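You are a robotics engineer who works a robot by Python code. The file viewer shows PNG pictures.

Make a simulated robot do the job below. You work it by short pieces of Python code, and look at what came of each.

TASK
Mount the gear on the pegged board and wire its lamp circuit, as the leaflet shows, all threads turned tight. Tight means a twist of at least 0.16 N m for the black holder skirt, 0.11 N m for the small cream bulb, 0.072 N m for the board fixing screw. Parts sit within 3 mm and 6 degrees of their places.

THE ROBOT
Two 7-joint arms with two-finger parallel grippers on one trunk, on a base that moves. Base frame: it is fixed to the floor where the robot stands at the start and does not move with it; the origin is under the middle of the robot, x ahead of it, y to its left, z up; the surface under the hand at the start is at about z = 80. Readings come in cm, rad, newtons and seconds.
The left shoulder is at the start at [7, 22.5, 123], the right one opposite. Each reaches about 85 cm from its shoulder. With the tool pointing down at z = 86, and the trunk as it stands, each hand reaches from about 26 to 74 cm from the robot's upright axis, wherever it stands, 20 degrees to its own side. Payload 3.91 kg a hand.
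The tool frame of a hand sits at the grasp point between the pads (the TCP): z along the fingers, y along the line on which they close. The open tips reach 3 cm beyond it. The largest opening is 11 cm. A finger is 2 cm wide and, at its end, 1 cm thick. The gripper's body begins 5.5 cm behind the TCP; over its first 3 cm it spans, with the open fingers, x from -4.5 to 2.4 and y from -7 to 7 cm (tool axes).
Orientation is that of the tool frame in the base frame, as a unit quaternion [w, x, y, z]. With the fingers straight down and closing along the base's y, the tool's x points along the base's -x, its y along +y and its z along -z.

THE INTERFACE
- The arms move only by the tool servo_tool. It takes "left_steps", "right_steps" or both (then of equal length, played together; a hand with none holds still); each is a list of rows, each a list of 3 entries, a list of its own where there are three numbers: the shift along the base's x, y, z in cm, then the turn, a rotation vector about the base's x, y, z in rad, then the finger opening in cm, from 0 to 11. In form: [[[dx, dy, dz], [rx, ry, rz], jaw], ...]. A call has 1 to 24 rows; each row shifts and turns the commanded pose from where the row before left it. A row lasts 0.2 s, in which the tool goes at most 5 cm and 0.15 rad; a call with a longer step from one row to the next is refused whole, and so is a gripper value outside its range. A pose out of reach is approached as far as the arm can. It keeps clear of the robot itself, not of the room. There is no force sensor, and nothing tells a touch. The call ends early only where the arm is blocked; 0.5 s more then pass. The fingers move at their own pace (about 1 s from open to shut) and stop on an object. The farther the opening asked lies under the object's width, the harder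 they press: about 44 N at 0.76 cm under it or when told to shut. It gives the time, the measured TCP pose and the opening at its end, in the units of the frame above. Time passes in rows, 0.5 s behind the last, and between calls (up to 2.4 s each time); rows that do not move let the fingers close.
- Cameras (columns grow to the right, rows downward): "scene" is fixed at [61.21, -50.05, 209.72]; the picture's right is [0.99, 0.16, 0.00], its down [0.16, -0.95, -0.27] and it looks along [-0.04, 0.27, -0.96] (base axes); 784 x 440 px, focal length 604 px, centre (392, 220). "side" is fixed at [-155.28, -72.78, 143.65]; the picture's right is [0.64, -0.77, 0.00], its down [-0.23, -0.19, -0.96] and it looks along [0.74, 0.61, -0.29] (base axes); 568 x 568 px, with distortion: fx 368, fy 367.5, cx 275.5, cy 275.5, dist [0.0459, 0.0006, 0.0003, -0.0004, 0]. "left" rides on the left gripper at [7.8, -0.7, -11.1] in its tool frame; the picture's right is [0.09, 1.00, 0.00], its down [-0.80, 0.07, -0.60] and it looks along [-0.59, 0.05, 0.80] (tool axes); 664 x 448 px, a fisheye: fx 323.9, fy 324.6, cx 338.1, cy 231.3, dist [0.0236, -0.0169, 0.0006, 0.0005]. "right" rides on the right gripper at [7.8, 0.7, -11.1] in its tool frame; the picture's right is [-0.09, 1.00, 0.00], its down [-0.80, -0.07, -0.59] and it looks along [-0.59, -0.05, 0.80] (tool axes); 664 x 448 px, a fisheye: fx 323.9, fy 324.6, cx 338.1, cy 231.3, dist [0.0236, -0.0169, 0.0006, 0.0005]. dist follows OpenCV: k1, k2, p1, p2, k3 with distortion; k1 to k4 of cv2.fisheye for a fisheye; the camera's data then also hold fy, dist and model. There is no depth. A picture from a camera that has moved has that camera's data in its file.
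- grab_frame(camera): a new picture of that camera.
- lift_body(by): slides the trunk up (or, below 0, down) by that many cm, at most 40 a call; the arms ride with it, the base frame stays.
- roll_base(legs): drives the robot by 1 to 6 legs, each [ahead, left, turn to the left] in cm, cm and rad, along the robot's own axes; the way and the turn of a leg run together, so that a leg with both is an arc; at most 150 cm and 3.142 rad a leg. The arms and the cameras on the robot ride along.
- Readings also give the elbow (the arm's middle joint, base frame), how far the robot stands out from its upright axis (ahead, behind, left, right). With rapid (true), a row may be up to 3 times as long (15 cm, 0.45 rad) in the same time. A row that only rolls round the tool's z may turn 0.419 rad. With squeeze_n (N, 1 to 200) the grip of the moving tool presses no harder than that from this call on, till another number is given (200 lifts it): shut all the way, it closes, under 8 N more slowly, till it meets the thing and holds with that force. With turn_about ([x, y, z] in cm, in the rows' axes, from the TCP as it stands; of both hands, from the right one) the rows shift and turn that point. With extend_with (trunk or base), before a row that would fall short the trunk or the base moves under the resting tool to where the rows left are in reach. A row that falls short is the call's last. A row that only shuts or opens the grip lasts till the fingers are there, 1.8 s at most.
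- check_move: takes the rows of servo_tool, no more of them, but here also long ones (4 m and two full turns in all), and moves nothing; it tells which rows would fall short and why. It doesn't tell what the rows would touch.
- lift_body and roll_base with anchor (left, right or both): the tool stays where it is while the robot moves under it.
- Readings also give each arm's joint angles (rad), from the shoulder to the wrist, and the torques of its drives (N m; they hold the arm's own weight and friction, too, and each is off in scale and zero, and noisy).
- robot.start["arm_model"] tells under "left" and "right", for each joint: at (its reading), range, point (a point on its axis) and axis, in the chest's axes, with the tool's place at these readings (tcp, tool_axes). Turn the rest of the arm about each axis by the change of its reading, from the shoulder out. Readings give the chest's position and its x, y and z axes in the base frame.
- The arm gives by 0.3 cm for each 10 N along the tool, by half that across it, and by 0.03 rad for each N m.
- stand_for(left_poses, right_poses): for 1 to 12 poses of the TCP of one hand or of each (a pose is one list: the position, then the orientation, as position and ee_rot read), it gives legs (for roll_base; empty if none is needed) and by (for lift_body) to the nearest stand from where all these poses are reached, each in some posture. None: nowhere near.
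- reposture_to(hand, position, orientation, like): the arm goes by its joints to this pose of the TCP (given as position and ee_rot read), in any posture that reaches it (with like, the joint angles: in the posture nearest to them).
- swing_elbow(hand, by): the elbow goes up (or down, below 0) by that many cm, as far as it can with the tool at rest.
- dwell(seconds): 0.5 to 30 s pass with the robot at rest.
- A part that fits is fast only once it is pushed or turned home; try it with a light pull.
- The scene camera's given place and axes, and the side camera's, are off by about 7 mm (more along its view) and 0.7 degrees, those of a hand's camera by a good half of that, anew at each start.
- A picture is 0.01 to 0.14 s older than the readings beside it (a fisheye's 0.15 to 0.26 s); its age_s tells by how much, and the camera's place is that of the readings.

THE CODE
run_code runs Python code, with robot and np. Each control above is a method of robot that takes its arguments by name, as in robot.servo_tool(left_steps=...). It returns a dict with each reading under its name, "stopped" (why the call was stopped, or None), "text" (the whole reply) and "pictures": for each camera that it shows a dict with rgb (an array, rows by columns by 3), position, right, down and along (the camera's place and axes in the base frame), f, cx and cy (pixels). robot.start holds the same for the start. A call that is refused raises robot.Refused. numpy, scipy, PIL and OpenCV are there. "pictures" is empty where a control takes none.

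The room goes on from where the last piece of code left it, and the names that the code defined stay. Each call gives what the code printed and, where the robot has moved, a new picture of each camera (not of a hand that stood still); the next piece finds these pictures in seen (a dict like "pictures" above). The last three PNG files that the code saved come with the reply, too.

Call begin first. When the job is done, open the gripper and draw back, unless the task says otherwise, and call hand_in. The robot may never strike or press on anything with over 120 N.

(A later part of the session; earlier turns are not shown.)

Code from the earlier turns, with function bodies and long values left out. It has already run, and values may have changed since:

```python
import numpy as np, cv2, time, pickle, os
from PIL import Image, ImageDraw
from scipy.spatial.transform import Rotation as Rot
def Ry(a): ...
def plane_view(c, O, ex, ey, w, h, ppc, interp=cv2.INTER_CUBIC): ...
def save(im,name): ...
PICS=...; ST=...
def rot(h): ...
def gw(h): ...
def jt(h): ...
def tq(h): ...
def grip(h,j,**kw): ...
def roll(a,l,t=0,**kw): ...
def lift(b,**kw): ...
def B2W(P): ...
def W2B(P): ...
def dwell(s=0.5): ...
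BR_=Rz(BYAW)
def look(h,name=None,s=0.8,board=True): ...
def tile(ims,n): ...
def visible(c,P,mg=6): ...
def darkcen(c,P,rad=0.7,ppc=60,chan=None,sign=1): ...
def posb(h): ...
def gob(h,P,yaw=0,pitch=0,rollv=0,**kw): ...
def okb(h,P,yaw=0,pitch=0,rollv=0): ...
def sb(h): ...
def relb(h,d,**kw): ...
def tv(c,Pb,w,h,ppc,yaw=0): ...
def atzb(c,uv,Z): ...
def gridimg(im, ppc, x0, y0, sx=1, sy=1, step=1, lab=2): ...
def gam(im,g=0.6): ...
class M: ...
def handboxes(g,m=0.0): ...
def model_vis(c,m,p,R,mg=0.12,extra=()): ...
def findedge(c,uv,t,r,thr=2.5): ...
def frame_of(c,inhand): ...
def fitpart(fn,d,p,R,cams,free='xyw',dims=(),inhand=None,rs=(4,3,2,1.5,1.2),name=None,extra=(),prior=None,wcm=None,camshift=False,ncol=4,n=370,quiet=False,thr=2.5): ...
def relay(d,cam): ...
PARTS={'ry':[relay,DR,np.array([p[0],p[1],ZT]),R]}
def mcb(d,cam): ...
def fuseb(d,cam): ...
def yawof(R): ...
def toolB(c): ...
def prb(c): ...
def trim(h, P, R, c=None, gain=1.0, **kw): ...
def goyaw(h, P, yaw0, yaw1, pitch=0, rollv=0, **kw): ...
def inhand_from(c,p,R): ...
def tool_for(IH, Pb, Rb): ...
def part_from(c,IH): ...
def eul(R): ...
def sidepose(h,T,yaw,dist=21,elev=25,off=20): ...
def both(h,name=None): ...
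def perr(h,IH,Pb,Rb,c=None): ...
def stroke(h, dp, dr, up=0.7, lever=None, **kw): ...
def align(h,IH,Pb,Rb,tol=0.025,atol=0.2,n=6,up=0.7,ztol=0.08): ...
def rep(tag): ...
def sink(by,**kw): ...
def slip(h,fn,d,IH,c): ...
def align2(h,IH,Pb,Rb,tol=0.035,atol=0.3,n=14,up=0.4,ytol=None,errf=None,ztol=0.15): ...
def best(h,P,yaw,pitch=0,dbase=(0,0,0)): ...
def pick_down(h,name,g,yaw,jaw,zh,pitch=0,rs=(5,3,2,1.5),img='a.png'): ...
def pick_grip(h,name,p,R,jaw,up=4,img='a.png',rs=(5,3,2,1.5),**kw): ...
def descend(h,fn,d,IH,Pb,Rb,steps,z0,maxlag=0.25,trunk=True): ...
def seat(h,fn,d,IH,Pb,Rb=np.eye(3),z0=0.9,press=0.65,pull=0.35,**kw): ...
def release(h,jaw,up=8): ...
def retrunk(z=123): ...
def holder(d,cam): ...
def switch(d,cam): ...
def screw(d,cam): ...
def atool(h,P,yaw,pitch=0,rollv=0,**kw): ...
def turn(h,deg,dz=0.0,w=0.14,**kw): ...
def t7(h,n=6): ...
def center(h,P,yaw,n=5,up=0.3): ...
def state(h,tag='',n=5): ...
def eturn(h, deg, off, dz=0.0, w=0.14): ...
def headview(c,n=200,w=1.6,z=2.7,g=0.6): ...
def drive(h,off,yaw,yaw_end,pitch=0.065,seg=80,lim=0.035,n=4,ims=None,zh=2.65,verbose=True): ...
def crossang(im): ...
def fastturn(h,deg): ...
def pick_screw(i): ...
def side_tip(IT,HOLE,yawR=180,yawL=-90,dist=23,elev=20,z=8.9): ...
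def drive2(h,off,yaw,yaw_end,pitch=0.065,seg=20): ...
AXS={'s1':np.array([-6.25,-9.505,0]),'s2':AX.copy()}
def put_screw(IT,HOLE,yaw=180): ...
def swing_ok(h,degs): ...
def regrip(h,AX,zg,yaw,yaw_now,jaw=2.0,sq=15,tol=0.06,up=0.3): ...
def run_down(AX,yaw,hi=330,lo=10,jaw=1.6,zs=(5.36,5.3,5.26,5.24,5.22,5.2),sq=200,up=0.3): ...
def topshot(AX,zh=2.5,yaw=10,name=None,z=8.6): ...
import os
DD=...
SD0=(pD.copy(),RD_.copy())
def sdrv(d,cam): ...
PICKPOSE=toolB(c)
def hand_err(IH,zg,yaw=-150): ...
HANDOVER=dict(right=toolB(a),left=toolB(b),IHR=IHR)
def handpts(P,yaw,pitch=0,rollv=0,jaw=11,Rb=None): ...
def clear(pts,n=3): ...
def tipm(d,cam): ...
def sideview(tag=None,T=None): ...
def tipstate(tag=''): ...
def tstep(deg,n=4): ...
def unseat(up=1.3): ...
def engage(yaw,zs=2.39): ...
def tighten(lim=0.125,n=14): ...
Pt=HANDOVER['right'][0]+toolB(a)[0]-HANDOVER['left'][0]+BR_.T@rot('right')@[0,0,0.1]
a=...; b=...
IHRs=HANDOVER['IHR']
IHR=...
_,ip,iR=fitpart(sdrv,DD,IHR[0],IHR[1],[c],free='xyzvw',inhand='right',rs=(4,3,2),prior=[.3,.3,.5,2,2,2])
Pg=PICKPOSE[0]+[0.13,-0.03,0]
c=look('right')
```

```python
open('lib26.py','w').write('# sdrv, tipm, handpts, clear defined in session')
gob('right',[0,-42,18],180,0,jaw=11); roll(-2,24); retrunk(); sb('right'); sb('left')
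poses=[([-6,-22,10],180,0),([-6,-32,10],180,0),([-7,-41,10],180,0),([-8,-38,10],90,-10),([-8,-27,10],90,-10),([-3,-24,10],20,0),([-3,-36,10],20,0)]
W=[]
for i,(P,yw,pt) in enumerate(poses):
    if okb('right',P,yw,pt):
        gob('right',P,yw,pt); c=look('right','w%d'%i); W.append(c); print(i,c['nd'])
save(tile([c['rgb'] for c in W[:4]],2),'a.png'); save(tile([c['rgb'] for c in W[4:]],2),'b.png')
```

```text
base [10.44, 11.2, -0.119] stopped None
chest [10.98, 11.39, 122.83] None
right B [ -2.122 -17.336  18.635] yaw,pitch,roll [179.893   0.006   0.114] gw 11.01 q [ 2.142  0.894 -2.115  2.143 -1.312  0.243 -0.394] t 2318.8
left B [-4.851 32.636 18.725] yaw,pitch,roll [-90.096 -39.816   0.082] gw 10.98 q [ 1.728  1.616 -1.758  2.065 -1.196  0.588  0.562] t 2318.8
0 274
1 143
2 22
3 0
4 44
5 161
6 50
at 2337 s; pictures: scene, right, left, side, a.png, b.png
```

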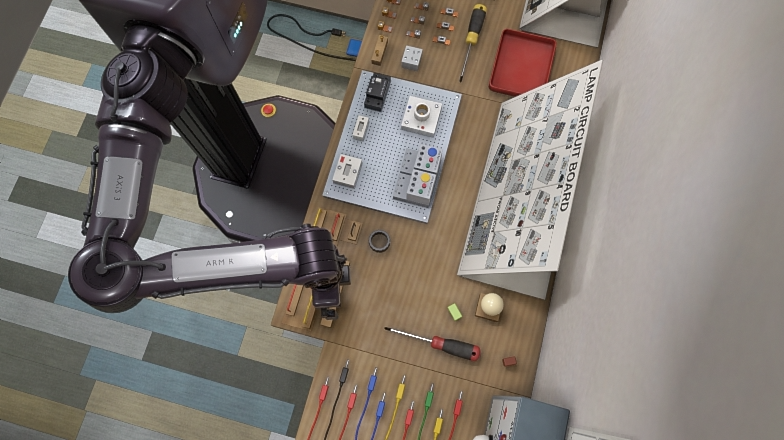

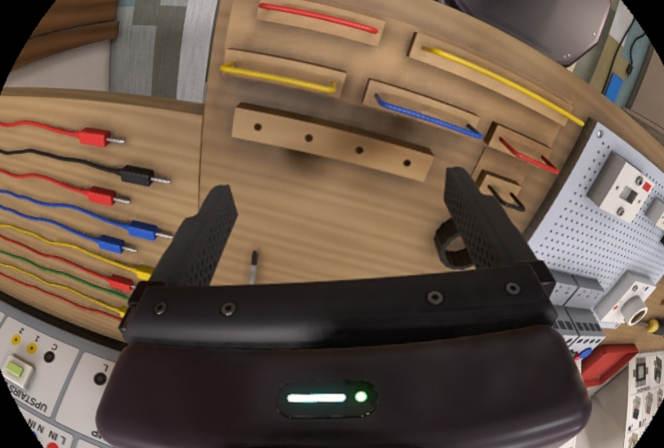

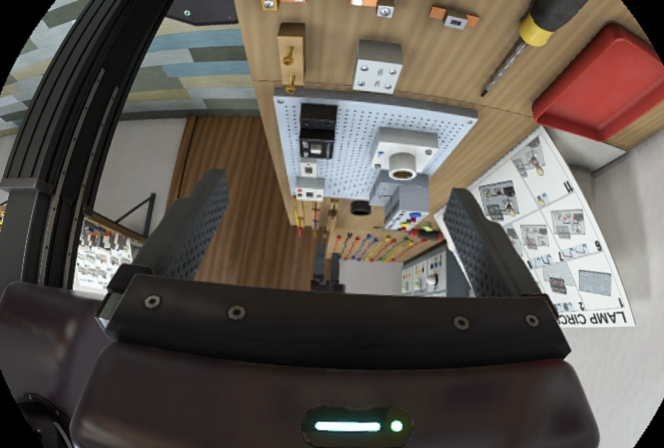

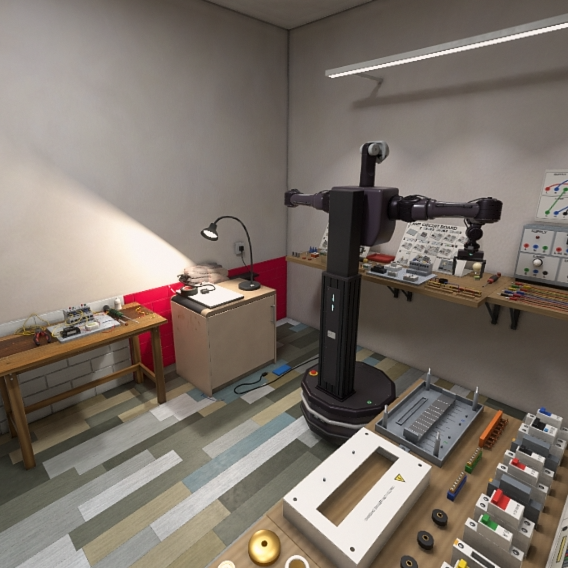

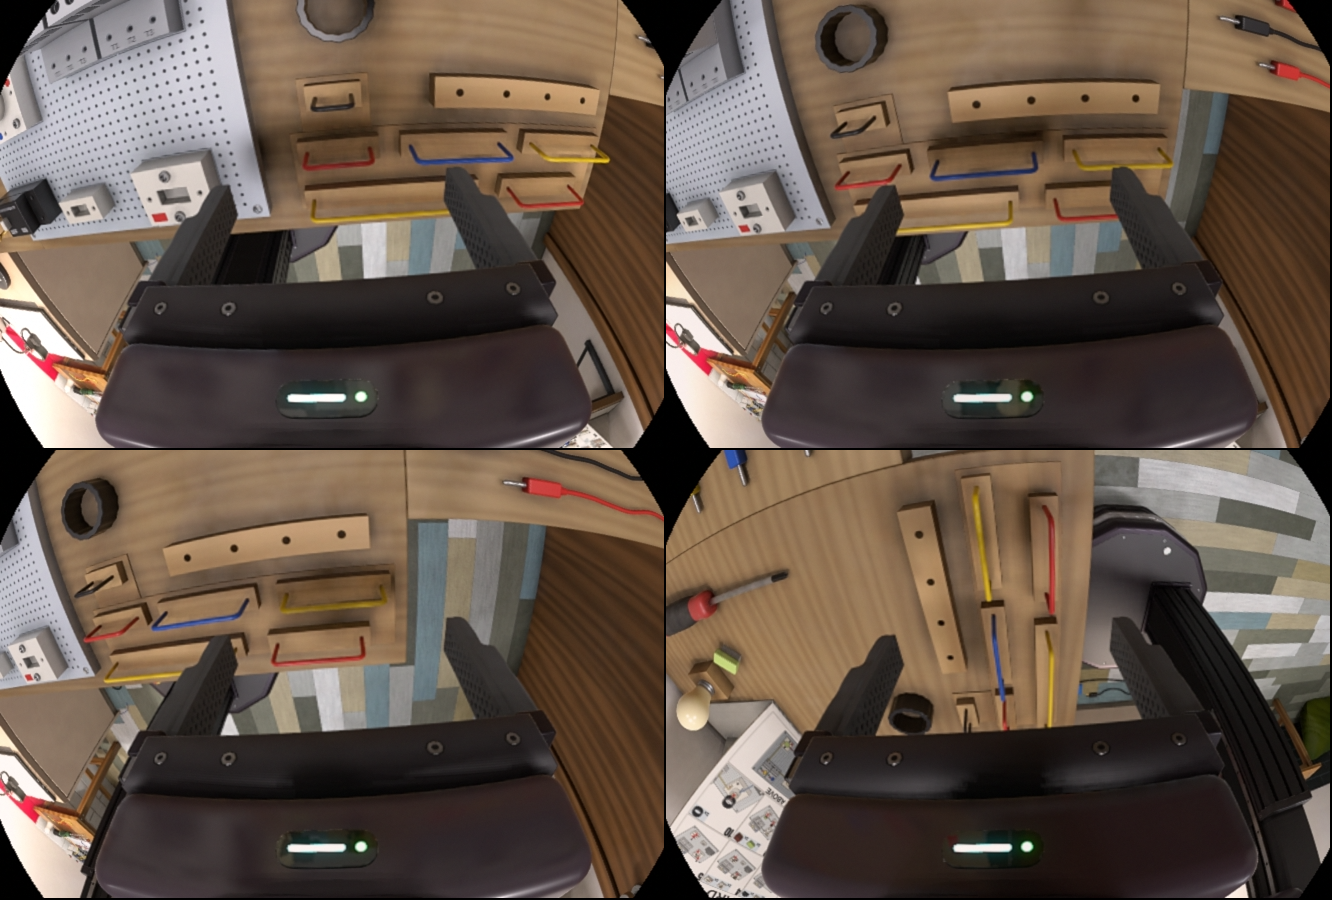

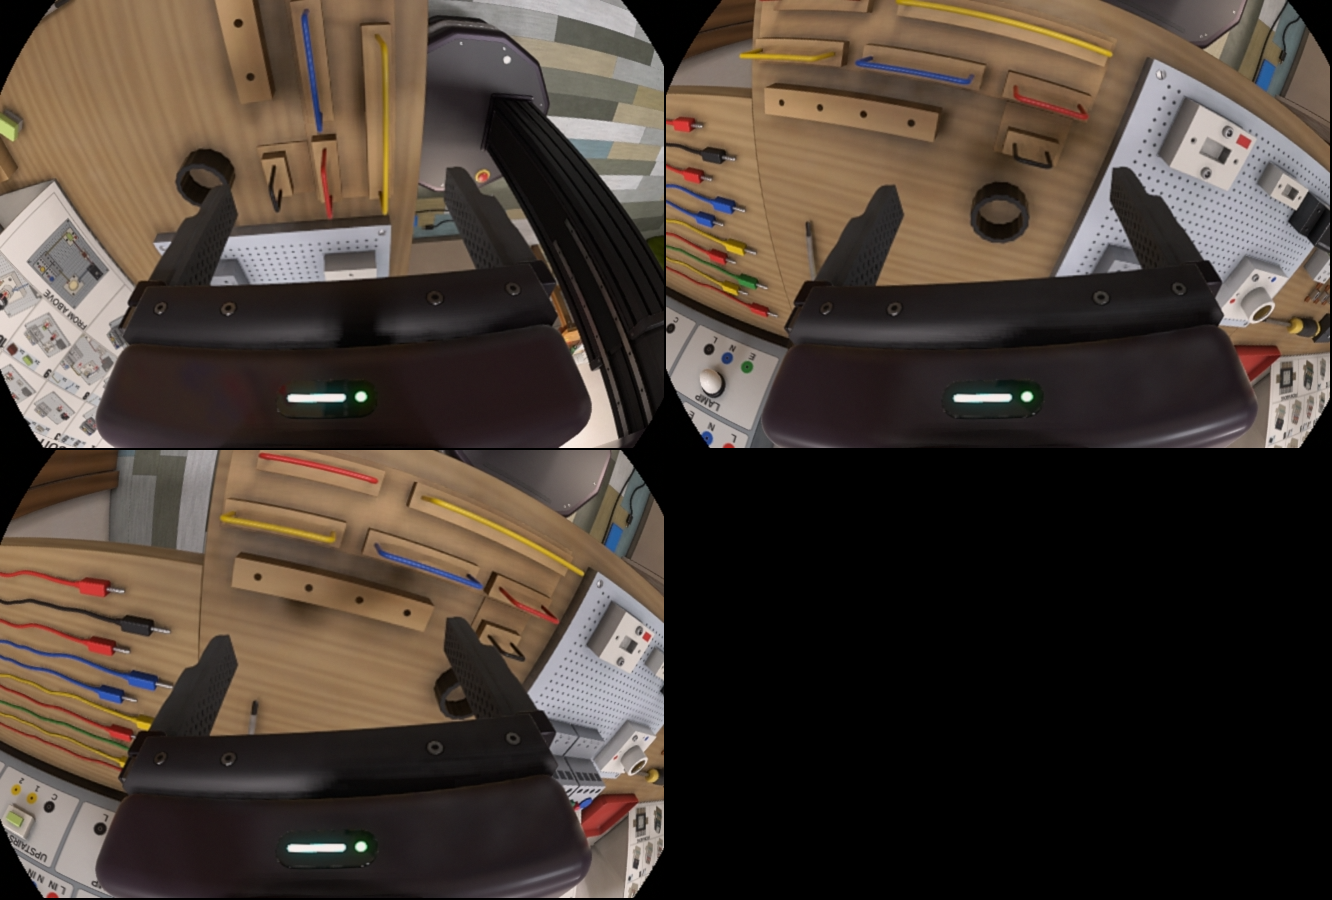

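```python
def xview(c,X,Y,Z,w,h,ppc):
    # plane X=const, picture right = -Y, down = -Z
    return gridimg(plane_view(c,B2W([X,Y,Z]),BR_@[0,-1,0.],[0,0,-1.],w,h,ppc),ppc,Y,Z,-1,-1,0.5,1)
ims=[gridimg(tv(PICS[k],[-7,-31,2.5],30,13,42),42,-31,-7,-1,-1,1,2) for k in ('w0','w6')]
save(np.vstack(ims),'a.png')
ims=[gridimg(tv(PICS[k],[-7,-31,2.5],30,13,42),42,-31,-7,-1,-1,1,2) for k in ('w2','w3')]
save(np.vstack(ims),'b.png')
```

```text
at 2337 s; pictures: a.png, b.png
```

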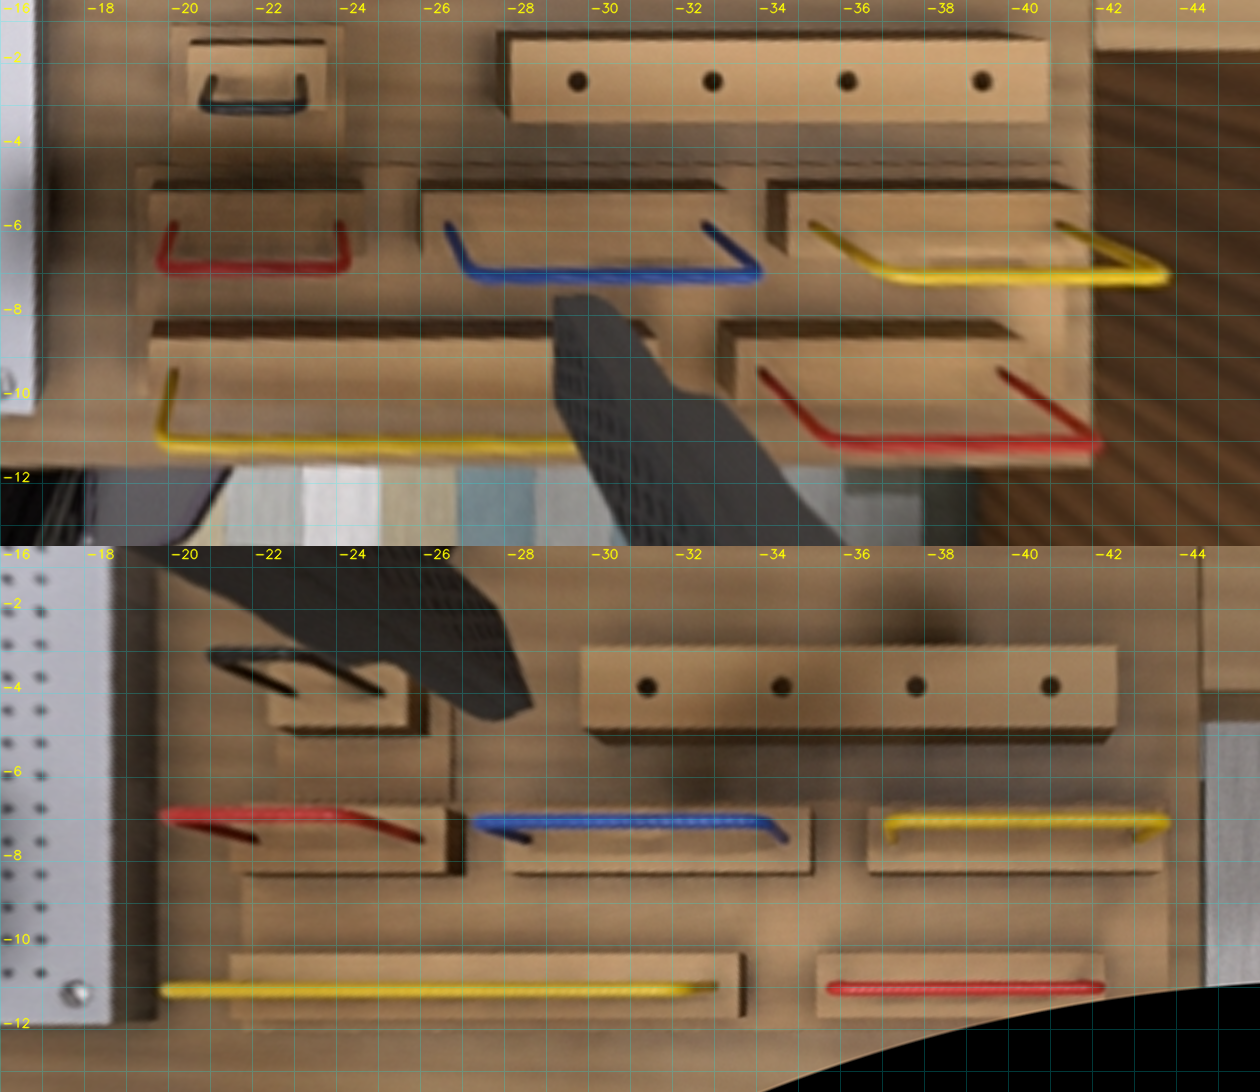

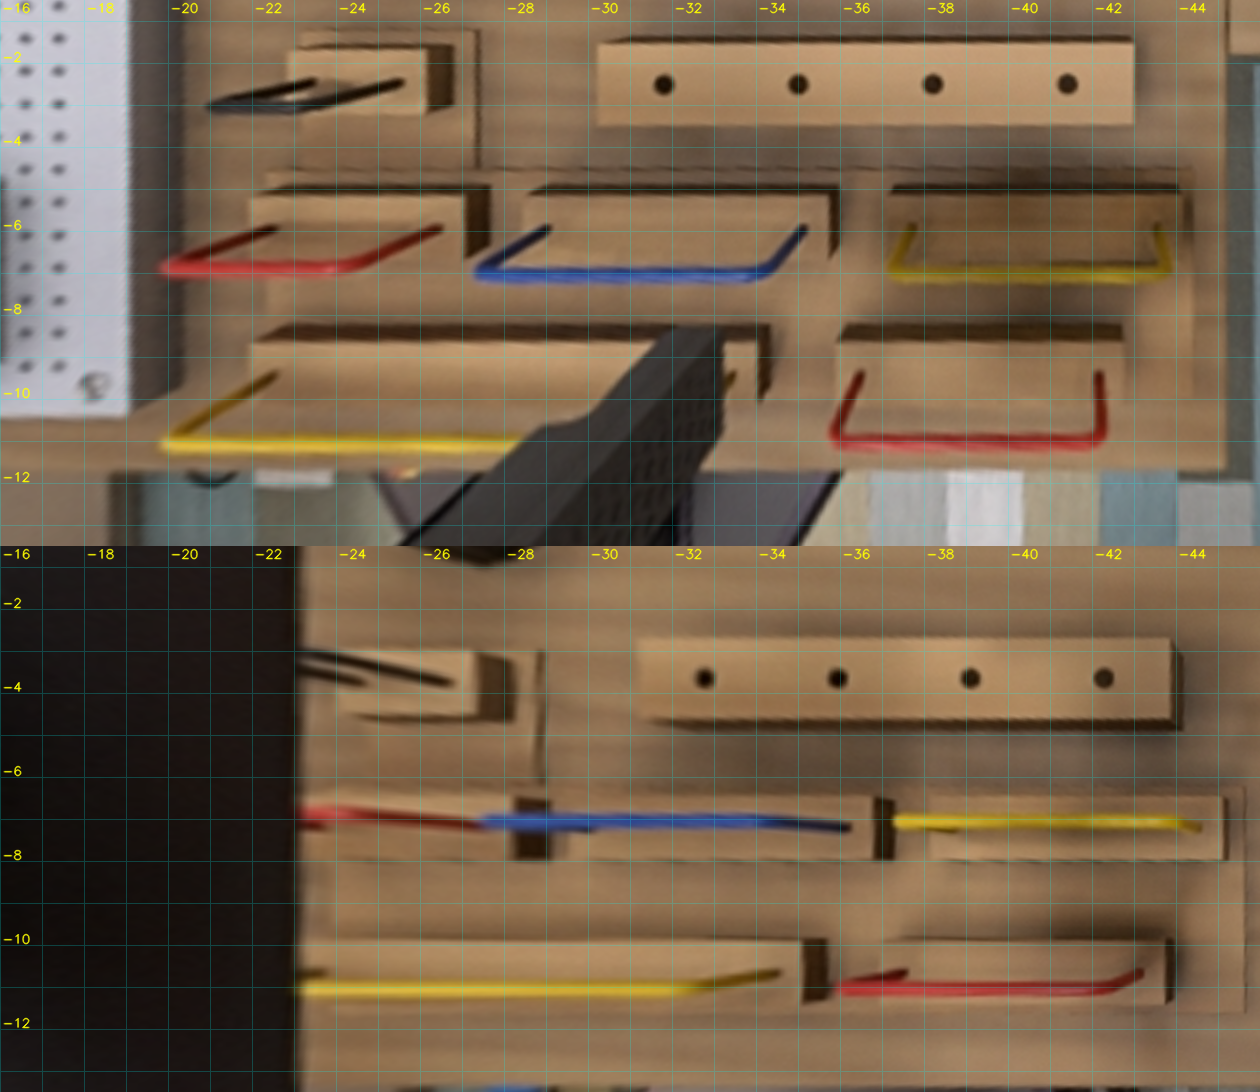

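```python
def link(d,cam):
    m=M(cam); L=d['L']/2; r=d['r']
    m.rod((0,-L+0.25,0),(0,L-0.25,0),r,int(10+2*L),0.02)
    for s in (-1,1): m.rod((0,s*L,-0.3),(0,s*L,-d['h']),d['rl'],10,0.04)
    return m
LK={'black':(-3.05,-22.05,2.4),'sred':(-6.9,-22.05,4.5),'blue':(-7.05,-30.7,7.0),'syel':(-7.05,-40.45,6.7),'lyel':(-11.05,-26.1,12.5),'lred':(-11.03,-39.0,6.5)}
cs=[PICS['w%d'%i] for i in (0,1,2,3,4,5,6)]
allims=[]
for k,(x,y,L) in LK.items():
    d,p,R=fitpart(link,dict(L=L,r=0.17,rl=0.16,h=2.3),[x,y,2.5],np.eye(3),cs,free='xyzvw',dims=('L','r','rl'),rs=(3,2,1.5,1.2),name='t.png',n=186,ncol=7,camshift=True)
    PARTS[k]=[link,d,p,R]; allims.append(np.array(Image.open('t.png')))
os.remove('t.png'); save(np.vstack(allims),'a.png')
```

```text
fit p [ -3.067 -21.994   2.483] zxy [-0.073 -0.    -1.359] {'L': 2.398, 'r': 0.163, 'rl': 0.145} sd [0.003 0.003 0.009 0.    0.159 0.133] 63/64:0.14 62/64:0.11 60/64:0.08 10/10:0.13 60/64:0.12 63/64:0.10 41/43:0.11
fit p [ -6.897 -22.002   2.492] zxy [0.138 0.002 1.242] {'L': 4.494, 'r': 0.168, 'rl': 0.141} sd [0.003 0.004 0.01  0.    0.152 0.065] 67/68:0.14 65/65:0.12 67/68:0.10 18/18:0.13 64/68:0.15 61/68:0.11 66/68:0.08
Traceback (most recent call last):
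  File "code145", line 10, in <module>
    d,p,R=fitpart(link,dict(L=L,r=0.17,rl=0.16,h=2.3),[x,y,2.5],np.eye(3),cs,free='xyzvw',dims=('L','r','rl'),rs=(3,2,1.5,1.2),name='t.png',n=186,ncol=7,camshift=True)
          ~~~~~~~^^^^^^^^^^^^^^^^^^^^^^^^^^^^^^^^^^^^^^^^^^^^^^^^^^^^^^^^^^^^^^^^^^^^^^^^^^^^^^^^^^^^^^^^^^^^^^^^^^^^^^^^^^^^^^^^^^^^^^^^^^^^^^^^^^^^^^^^^^^^^^^^^^^^^^
IndexError: index 72 is out of bounds for axis 0 with size 72
at 2337 s; pictures: t.png
```

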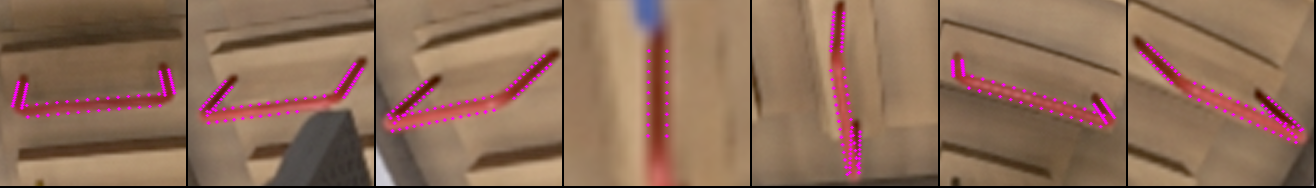

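```python
def link(d,cam):
    m=M(cam); L=d['L']/2; r=d['r']
    m.rod((0,-L+0.25,0),(0,L-0.25,0),r,16,0.02)
    for s in (-1,1): m.rod((0,s*L,-0.3),(0,s*L,-d['h']),d['rl'],10,0.04)
    return m
allims=[]
for k,(x,y,L) in LK.items():
    print(k,end=' ')
    d,p,R=fitpart(link,dict(L=L,r=0.17,rl=0.15,h=2.3),[x,y,2.5],np.eye(3),cs,free='xyzvw',dims=('L','r','rl'),rs=(3,2,1.5,1.2),name='t.png',n=186,ncol=7,camshift=True)
    PARTS[k]=[link,d,p,R]; allims.append(np.array(Image.open('t.png')))
os.remove('t.png'); save(np.vstack(allims),'a.png')
save(np.vstack([gam(xview(PICS['w0'],-6.95,-26,1,16,5,80),0.8),gam(xview(PICS['w2'],-11.03,-38,1,16,5,80),0.8)]),'b.png')
```

```text
black fit p [ -3.068 -21.994   2.484] zxy [-0.072 -0.    -1.363] {'L': 2.398, 'r': 0.164, 'rl': 0.145} sd [0.003 0.003 0.008 0.    0.152 0.13 ] 71/72:0.14 69/72:0.12 68/72:0.09 10/10:0.13 68/72:0.12 71/72:0.11 47/50:0.11
sred fit p [ -6.898 -22.002   2.49 ] zxy [0.142 0.002 1.238] {'L': 4.494, 'r': 0.168, 'rl': 0.141} sd [0.003 0.004 0.009 0.    0.149 0.064] 71/72:0.13 68/68:0.12 72/72:0.10 18/18:0.13 68/72:0.16 64/72:0.12 69/72:0.07
blue fit p [ -7.056 -30.703   2.498] zxy [ 0.076 -0.001 -1.548] {'L': 7.0, 'r': 0.165, 'rl': 0.144} sd [0.002 0.003 0.008 0.    0.14  0.039] 71/72:0.10 72/72:0.11 72/72:0.08 66/72:0.11 64/72:0.12 68/72:0.10 68/72:0.15
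syel fit p [ -7.06  -40.48    2.605] zxy [ 0.212 -0.004 -2.687] {'L': 6.646, 'r': 0.126, 'rl': 0.149} sd [0.003 0.006 0.01  0.    0.187 0.056] 70/72:0.26 61/62:0.19 67/72:0.20 70/72:0.26 - 68/72:0.19 68/72:0.23
lyel fit p [-11.09  -25.997   2.596] zxy [ 0.162 -0.008 -2.059] {'L': 12.488, 'r': 0.115, 'rl': 0.15} sd [0.003 0.006 0.011 0.    0.216 0.033] 43/44:0.15 38/41:0.13 40/41:0.11 38/38:0.14 66/72:0.18 48/46:0.27 72/72:0.31
lred fit p [-11.024 -38.993   2.533] zxy [-0.001  0.    -1.299] {'L': 6.483, 'r': 0.17, 'rl': 0.147} sd [0.004 0.008 0.012 0.    0.255 0.062] 69/72:0.15 39/40:0.13 69/72:0.12 65/72:0.10 - - 54/59:0.14
at 2337 s; pictures: a.png, b.png
```

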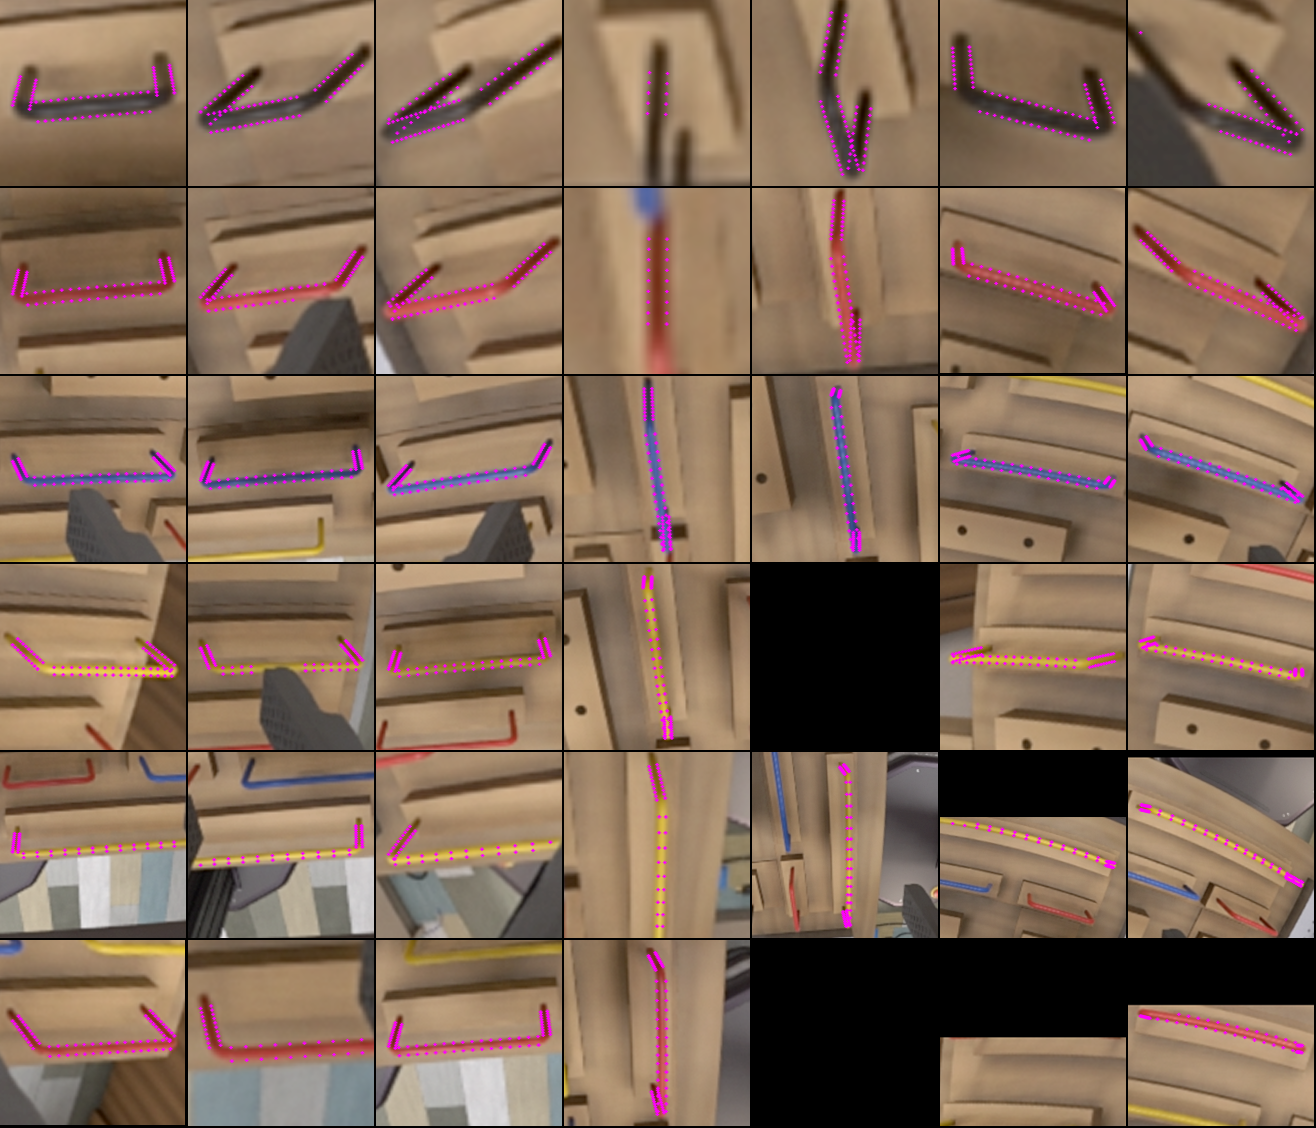

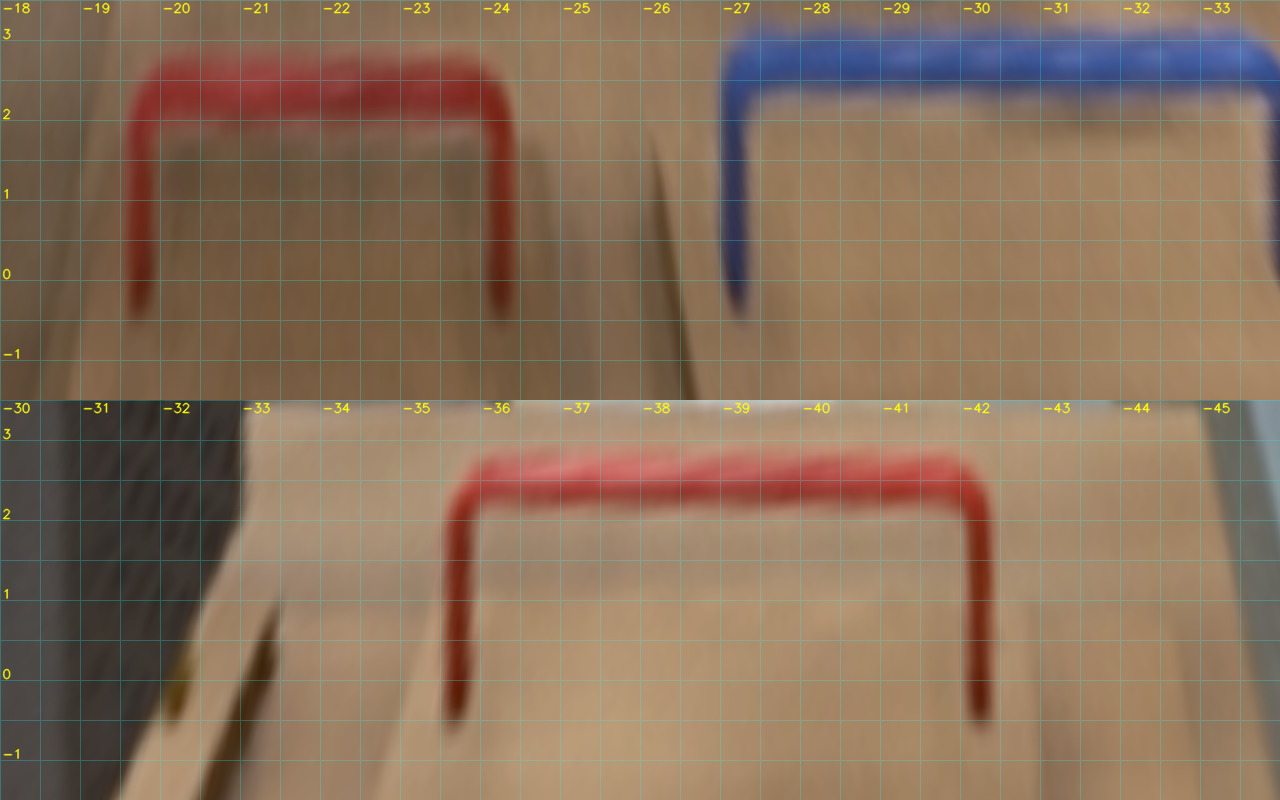

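```python
for k in ('syel','lyel'):
    fn,d,p,R=PARTS[k]; p[2]=2.49; d['r']=0.16; d['L']=LK[k][2]; PARTS[k][3]=Ry(-1.35)
PARTS['syel'][2][:2]=[-7.05,-40.55]; PARTS['lyel'][2][:2]=[-11.05,-26.0]
gob('right',[-3,-24,13],90,0)
poses=[([-8,-4,9],90,0),([-8,6,9.5],90,0),([-8,14,9.5],90,0),([-12,4,9],180,0),([-12,-8,9],180,0),([-3,6,11],180,0),([3,13,11.5],90,0),([2.5,2,12],90,0),([2.5,-6,12],90,0),([9,-8,12.5],15,0),([9,2,12.5],15,0),([9,9,12.5],15,0)]
SK=[]
for i,(P,yw,pt) in enumerate(poses):
    cl=clear(handpts(P,yw,pt,jaw=11))
    if cl[0][0]<1.4: print('skip',i,cl); continue
    if okb('right',P,yw,pt):
        relb('right',[0,0,max(0,12.5-posb('right')[2])]); gob('right',[P[0],P[1],12.5],yw,pt); gob('right',P,yw,pt); c=look('right','k%d'%i); SK.append(c); print(i,c['nd'],end=' | ')
SOCK0={'mcbA':(-8,7.6),'mcbB':(-5.6,7.6),'fuA':(-8,3.1),'fuB':(-8,-0.7),'swA':(-7.96,-7.2),'swB':(-7.99,-11.78),'rbT1':(4.47,-2.2),'rbT3':(4.47,-5.8),'ryT1':(4.47,-8.2),'ryT3':(4.47,-11.8),'hoA':(1.4,7.57),'hoB':(4.5,4.46)}
ims=[]
for k,s in SOCK0.items():
    P=np.array([s[0],s[1],2.13]); sel=[c for c in SK if visible(c,B2W(P[None]))[0] and np.linalg.norm(W2B(c['position'])[:2]-P[:2])<11]
    sel=sorted(sel,key=lambda c:np.linalg.norm(W2B(c['position'])[:2]-P[:2]))[:3]
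    row=[gridimg(tv(c,P,1.4,1.4,75),75,P[1],P[0],-1,-1,10,10) for c in sel]
    for im in row: cv2.circle(im,(52,52),int(0.19*75),(255,0,255),1)
    ims+=row+[row[0]*0]*(3-len(row))
save(tile(ims,12),'a.png')
```

```text
0 303 | 1 296 | SHORT right 0.72 0.4 [ 1.803 -0.124 -1.855  1.717 -1.229  0.183  1.831]
2 180 | 3 177 | 4 243 | 5 345 | 6 157 | 7 335 | 8 323 | 9 248 | 10 202 | 11 175 |
at 2389 s; pictures: scene, right, side, a.png
```

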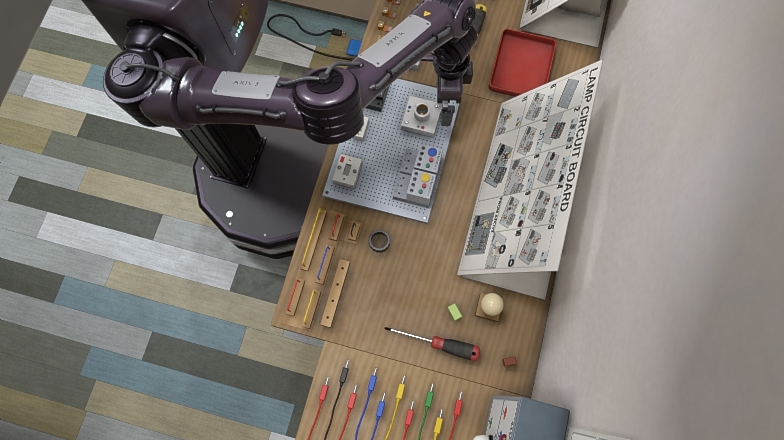

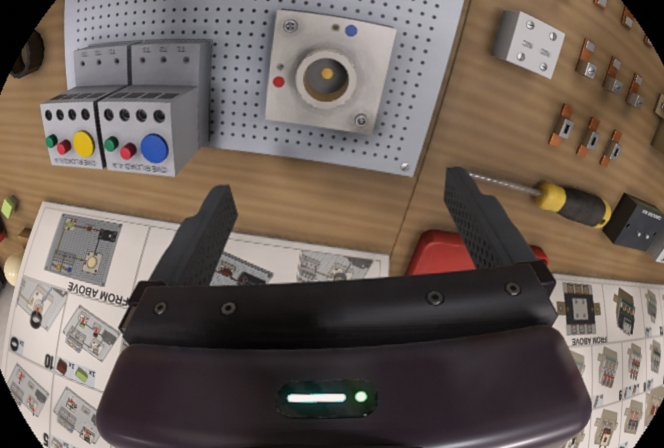

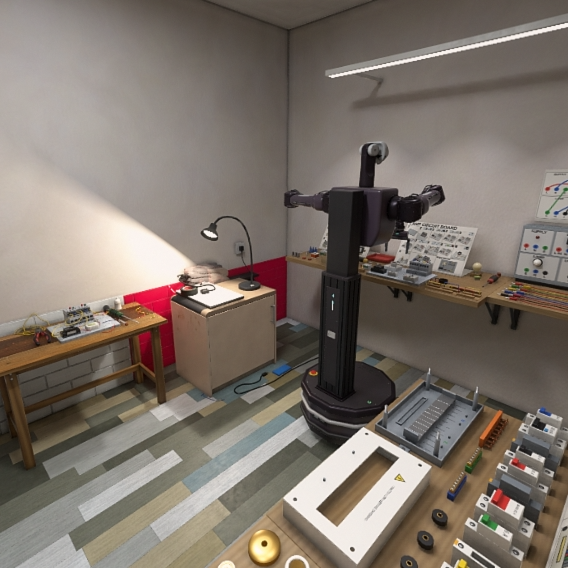

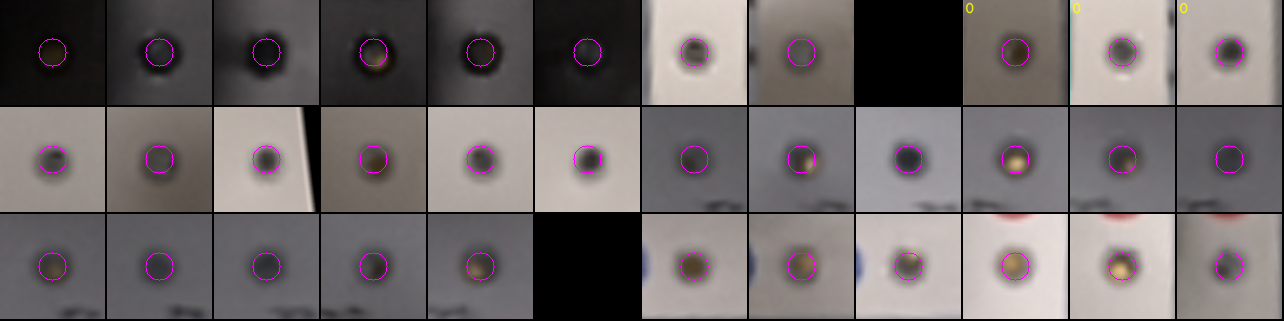

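```python
for k in ('mcb','fuse','switch','holder','rb','ry'):
    fn,d,p,R=PARTS[k]; sel=sorted([c for c in SK if visible(c,B2W(p[None]+[0,0,2]))[0]],key=lambda c:np.linalg.norm(W2B(c['position'])[:2]-p[:2]))[:5]
    print(k,end=' '); d,p1,R1=fitpart(fn,d,p,R,sel,free='xyzw',rs=(2,1.5,1.2))
SOCK={}
for k,s in SOCK0.items():
    P=np.array([s[0],s[1],2.10]); sel=[c for c in SK if visible(c,B2W(P[None]))[0] and np.linalg.norm(W2B(c['position'])[:2]-P[:2])<11]; o=[]
    for c in sel:
        r=darkcen(c,B2W(P),0.36)
        if r is not None and r[2]>8: o.append(atzb(c,r[0],2.10)[:2])
    print(k,s,np.round(np.median(o,0),3) if o else None,np.round(np.array(o)-s,2).tolist() if o else '')
ims=[]
for k,A_ in AXS.items():
    P=A_+[0,0,2.55]; sel=sorted([c for c in SK if visible(c,B2W(P[None]))[0]],key=lambda c:np.linalg.norm(W2B(c['position'])[:2]-P[:2]))[:2]
    ims+=[gam(tv(c,P,1.6,1.6,100),0.7) for c in sel]
save(tile(ims,8),'a.png')
```

```text
mcb fit p [-6.815 10.893  0.044] zxy [-0.262  0.     0.   ] {} sd [0.003 0.003 0.008 0.    0.    0.065] 121/161:0.53 145/169:0.40 144/167:0.41 120/151:0.51 115/147:0.39
fuse fit p [-8.007  1.207  0.011] zxy [0.223 0.    0.   ] {} sd [0.003 0.003 0.007 0.    0.    0.107] 102/107:0.51 98/107:0.29 107/120:0.27 105/120:0.17 104/109:0.34
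switch fit p [-8.012 -9.502  0.028] zxy [-0.197  0.     0.   ] {} sd [0.003 0.002 0.005 0.    0.    0.06 ] 138/142:0.30 139/142:0.22 132/156:0.24 144/156:0.22 118/124:0.22
holder fit p [4.526 7.591 0.02 ] zxy [0.053 0.    0.   ] {} sd [0.002 0.002 0.006 0.    0.    0.044] 122/122:0.26 140/142:0.22 161/162:0.16 163/166:0.20 144/159:0.29
rb fit p [ 7.308 -3.986  0.007] zxy [0.174 0.    0.   ] {} sd [0.002 0.002 0.004 0.    0.    0.043] 172/182:0.33 198/209:0.20 179/205:0.28 151/195:0.21 190/210:0.17
ry fit p [ 7.311 -9.982  0.002] zxy [0.094 0.    0.   ] {} sd [0.002 0.002 0.004 0.    0.    0.043] 166/182:0.23 190/210:0.26 176/210:0.16 174/184:0.16 180/208:0.13
mcbA (-8, 7.6) [-8.04   7.595] [[-0.03, 0.02], [-0.04, -0.0], [-0.15, -0.03]]
mcbB (-5.6, 7.6) [-5.627  7.603] [[-0.02, 0.0], [-0.03, -0.0], [-0.02, 0.0], [-0.12, 0.03]]
fuA (-8, 3.1) [-8.019  3.107] [[-0.02, 0.02], [-0.02, -0.0]]
fuB (-8, -0.7) [-8.    -0.705] [[0.02, -0.01], [-0.0, -0.01], [-0.0, 0.01]]
swA (-7.96, -7.2) [-8.003 -7.196] [[-0.04, 0.01], [-0.05, 0.0], [-0.04, -0.0]]
swB (-7.99, -11.78) [ -8.035 -11.808] [[-0.05, -0.04], [-0.03, -0.03], [-0.05, -0.03]]
rbT1 (4.47, -2.2) [ 4.465 -2.194] [[-0.01, -0.02], [0.02, 0.03], [-0.0, 0.01], [-0.01, 0.01], [0.0, -0.02]]
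rbT3 (4.47, -5.8) [ 4.485 -5.805] [[0.01, -0.03], [0.01, -0.01], [0.03, 0.03], [0.02, 0.02], [0.01, -0.01]]
ryT1 (4.47, -8.2) [ 4.465 -8.197] [[-0.01, 0.04], [-0.0, 0.0], [0.0, -0.02]]
ryT3 (4.47, -11.8) [  4.483 -11.817] [[0.0, -0.02], [0.02, -0.01]]
hoA (1.4, 7.57) [1.397 7.588] [[-0.01, 0.01], [-0.0, 0.02], [0.01, 0.02], [0.0, 0.03], [-0.01, 0.03]]
hoB (4.5, 4.46) [4.511 4.481] [[0.01, 0.01], [0.04, -0.0], [0.02, 0.03], [0.01, 0.02], [0.01, 0.02]]
at 2389 s; pictures: a.png
```

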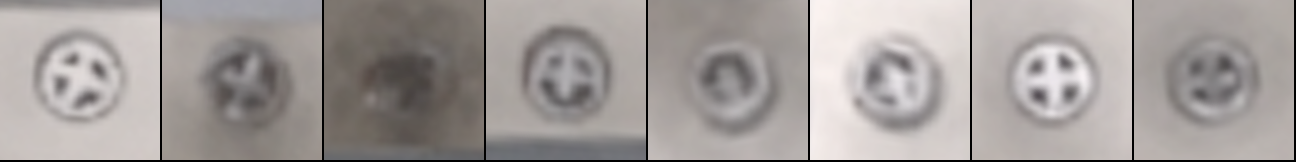

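```python
X0={'black':-2.98,'sred':-6.97,'blue':-6.97,'syel':-6.97,'lyel':-10.97,'lred':-10.96}
def link_down(name,yaw=90,zb=2.3,jaw=1.4):
    h='right'; fn,d,p,R=PARTS[name]; G=np.array([X0[name],p[1],2.49+zb])
    gob(h,[G[0],G[1],10],yaw,jaw=jaw); gob(h,[G[0],G[1],G[2]+1.3],yaw,v=1.5)
    z,c=atool(h,G,yaw,tol=0.05,n=12)
    _,p1,R1=fitpart(fn,d,p,R,[c],free='x',rs=(3,2,1.5),name='a.png',n=300); print('rack',p)
    return c
def link_grip(name):
    h='right'; fn,d,p,R=PARTS[name]
    grip(h,0.0,squeeze_n=200); c=look(h); prb(c)
    IH=inhand_from(c,[toolB(c)[0][0],p[1],2.49],np.eye(3))
    for k in range(3): sink(0.55)
    relb(h,[0,0,3.5],v=1); retrunk(); c=look(h)
    _,ip,iR=fitpart(fn,dict(d,h=3.2),IH[0],IH[1],[c],free='yu',inhand=h,rs=(3,2,1.5),name='b.png',n=400)
    print('in hand',IH[0],'->',ip,np.degrees(Rot.from_matrix(iR@IH[1].T).as_rotvec()),'gw',gw(h)); return IH,(ip,iR)
gob('right',[-2,-10,14],90,0,jaw=3)
c=link_down('sred')
IH0,IH=link_grip('sred')
```

```text
align [0.14 0.11 0.07 0.02] err [-0.005  0.022  0.064] [0.069 0.082 0.225] dots 0
fit p [ -6.903 -22.002   2.49 ] zxy [0.142 0.002 1.238] {} sd [0.004 0.    0.    0.    0.    0.   ] 64/72:0.23
rack [ -6.898 -22.002   2.49 ]
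right tool [ -6.984 -21.953   4.752] ypr [89.775  0.09  -0.091] gw 0.22 dots 15
chest [11.1, 11.22, 123.33] None
fit p [0.046 0.022 2.262] zxy  {} sd [0.    0.008 0.    0.318 0.    0.   ] 28/28:0.09
in hand [0.046 0.003 2.262] -> [0.046 0.022 2.262] [0.237 0.    0.   ] gw 0.22
at 2408 s; pictures: scene, right, side, a.png, b.png
```

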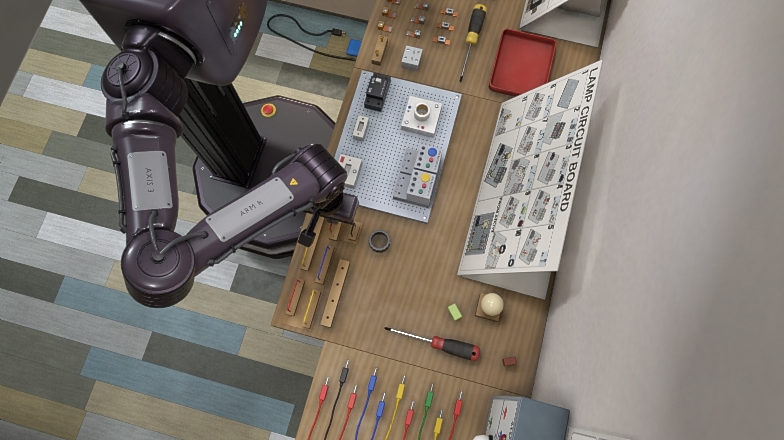

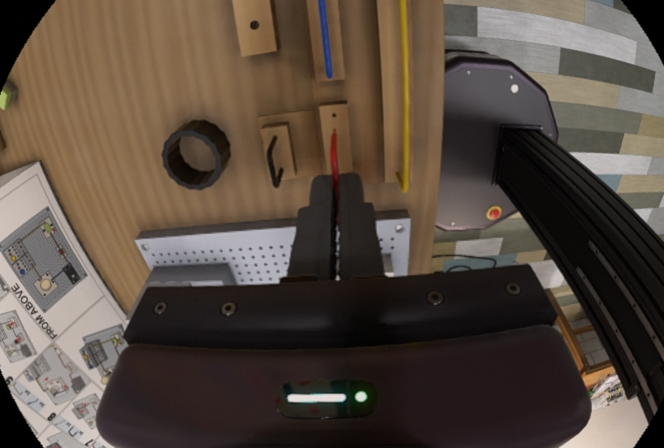

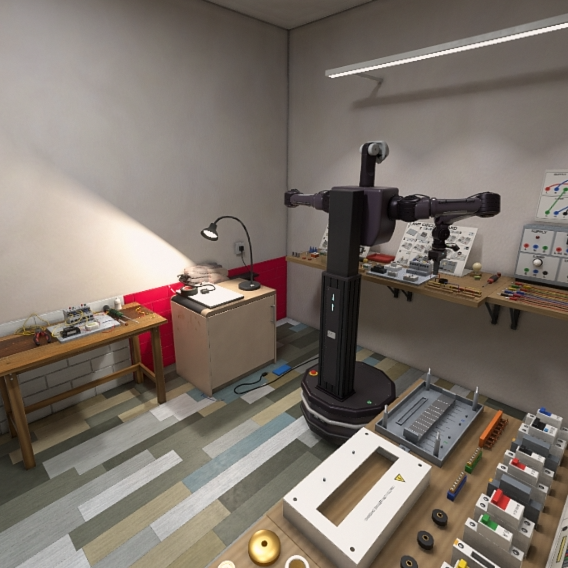

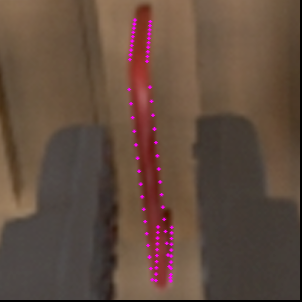

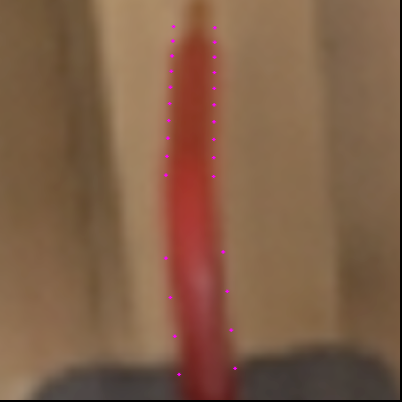

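```python
relb('right',[0,0,3]); gob('right',[-2,-3,13],180)
def link_side(IH,dist=20,elev=20,yawL=-90):
    c=look('right'); pp,pR=part_from(c,IH)
    sp=sidepose('left',pp-[0,0,2.5],yawL,dist,elev,off=22); print(sp,clear(handpts(*sp)))
    if not okb('left',*sp): return None
    gob('left',*sp,v=2); a,b=both('right'); pp,pR=part_from(a,IH)
    ey=BR_@pR[:,1]; im=gridimg(gam(plane_view(b,B2W(pp-pR[:,2]*2),ey,-BR_@pR[:,2],8,6,130),0.8),130,0,-2,1,-1,0.25,0.5)
    return a,b,im
a,b,im=link_side(IH,dist=24); save(im,'a.png'); print(a['nd'],b['nd'])
```

```text
(array([-1.278,  6.482, 14.895]), -90, -48) [(7.73, 'hcyl'), (7.88, 'rel_hi'), (8.82, 'lever')]
340 166
at 2417 s; pictures: scene, right, left, side, a.png
```

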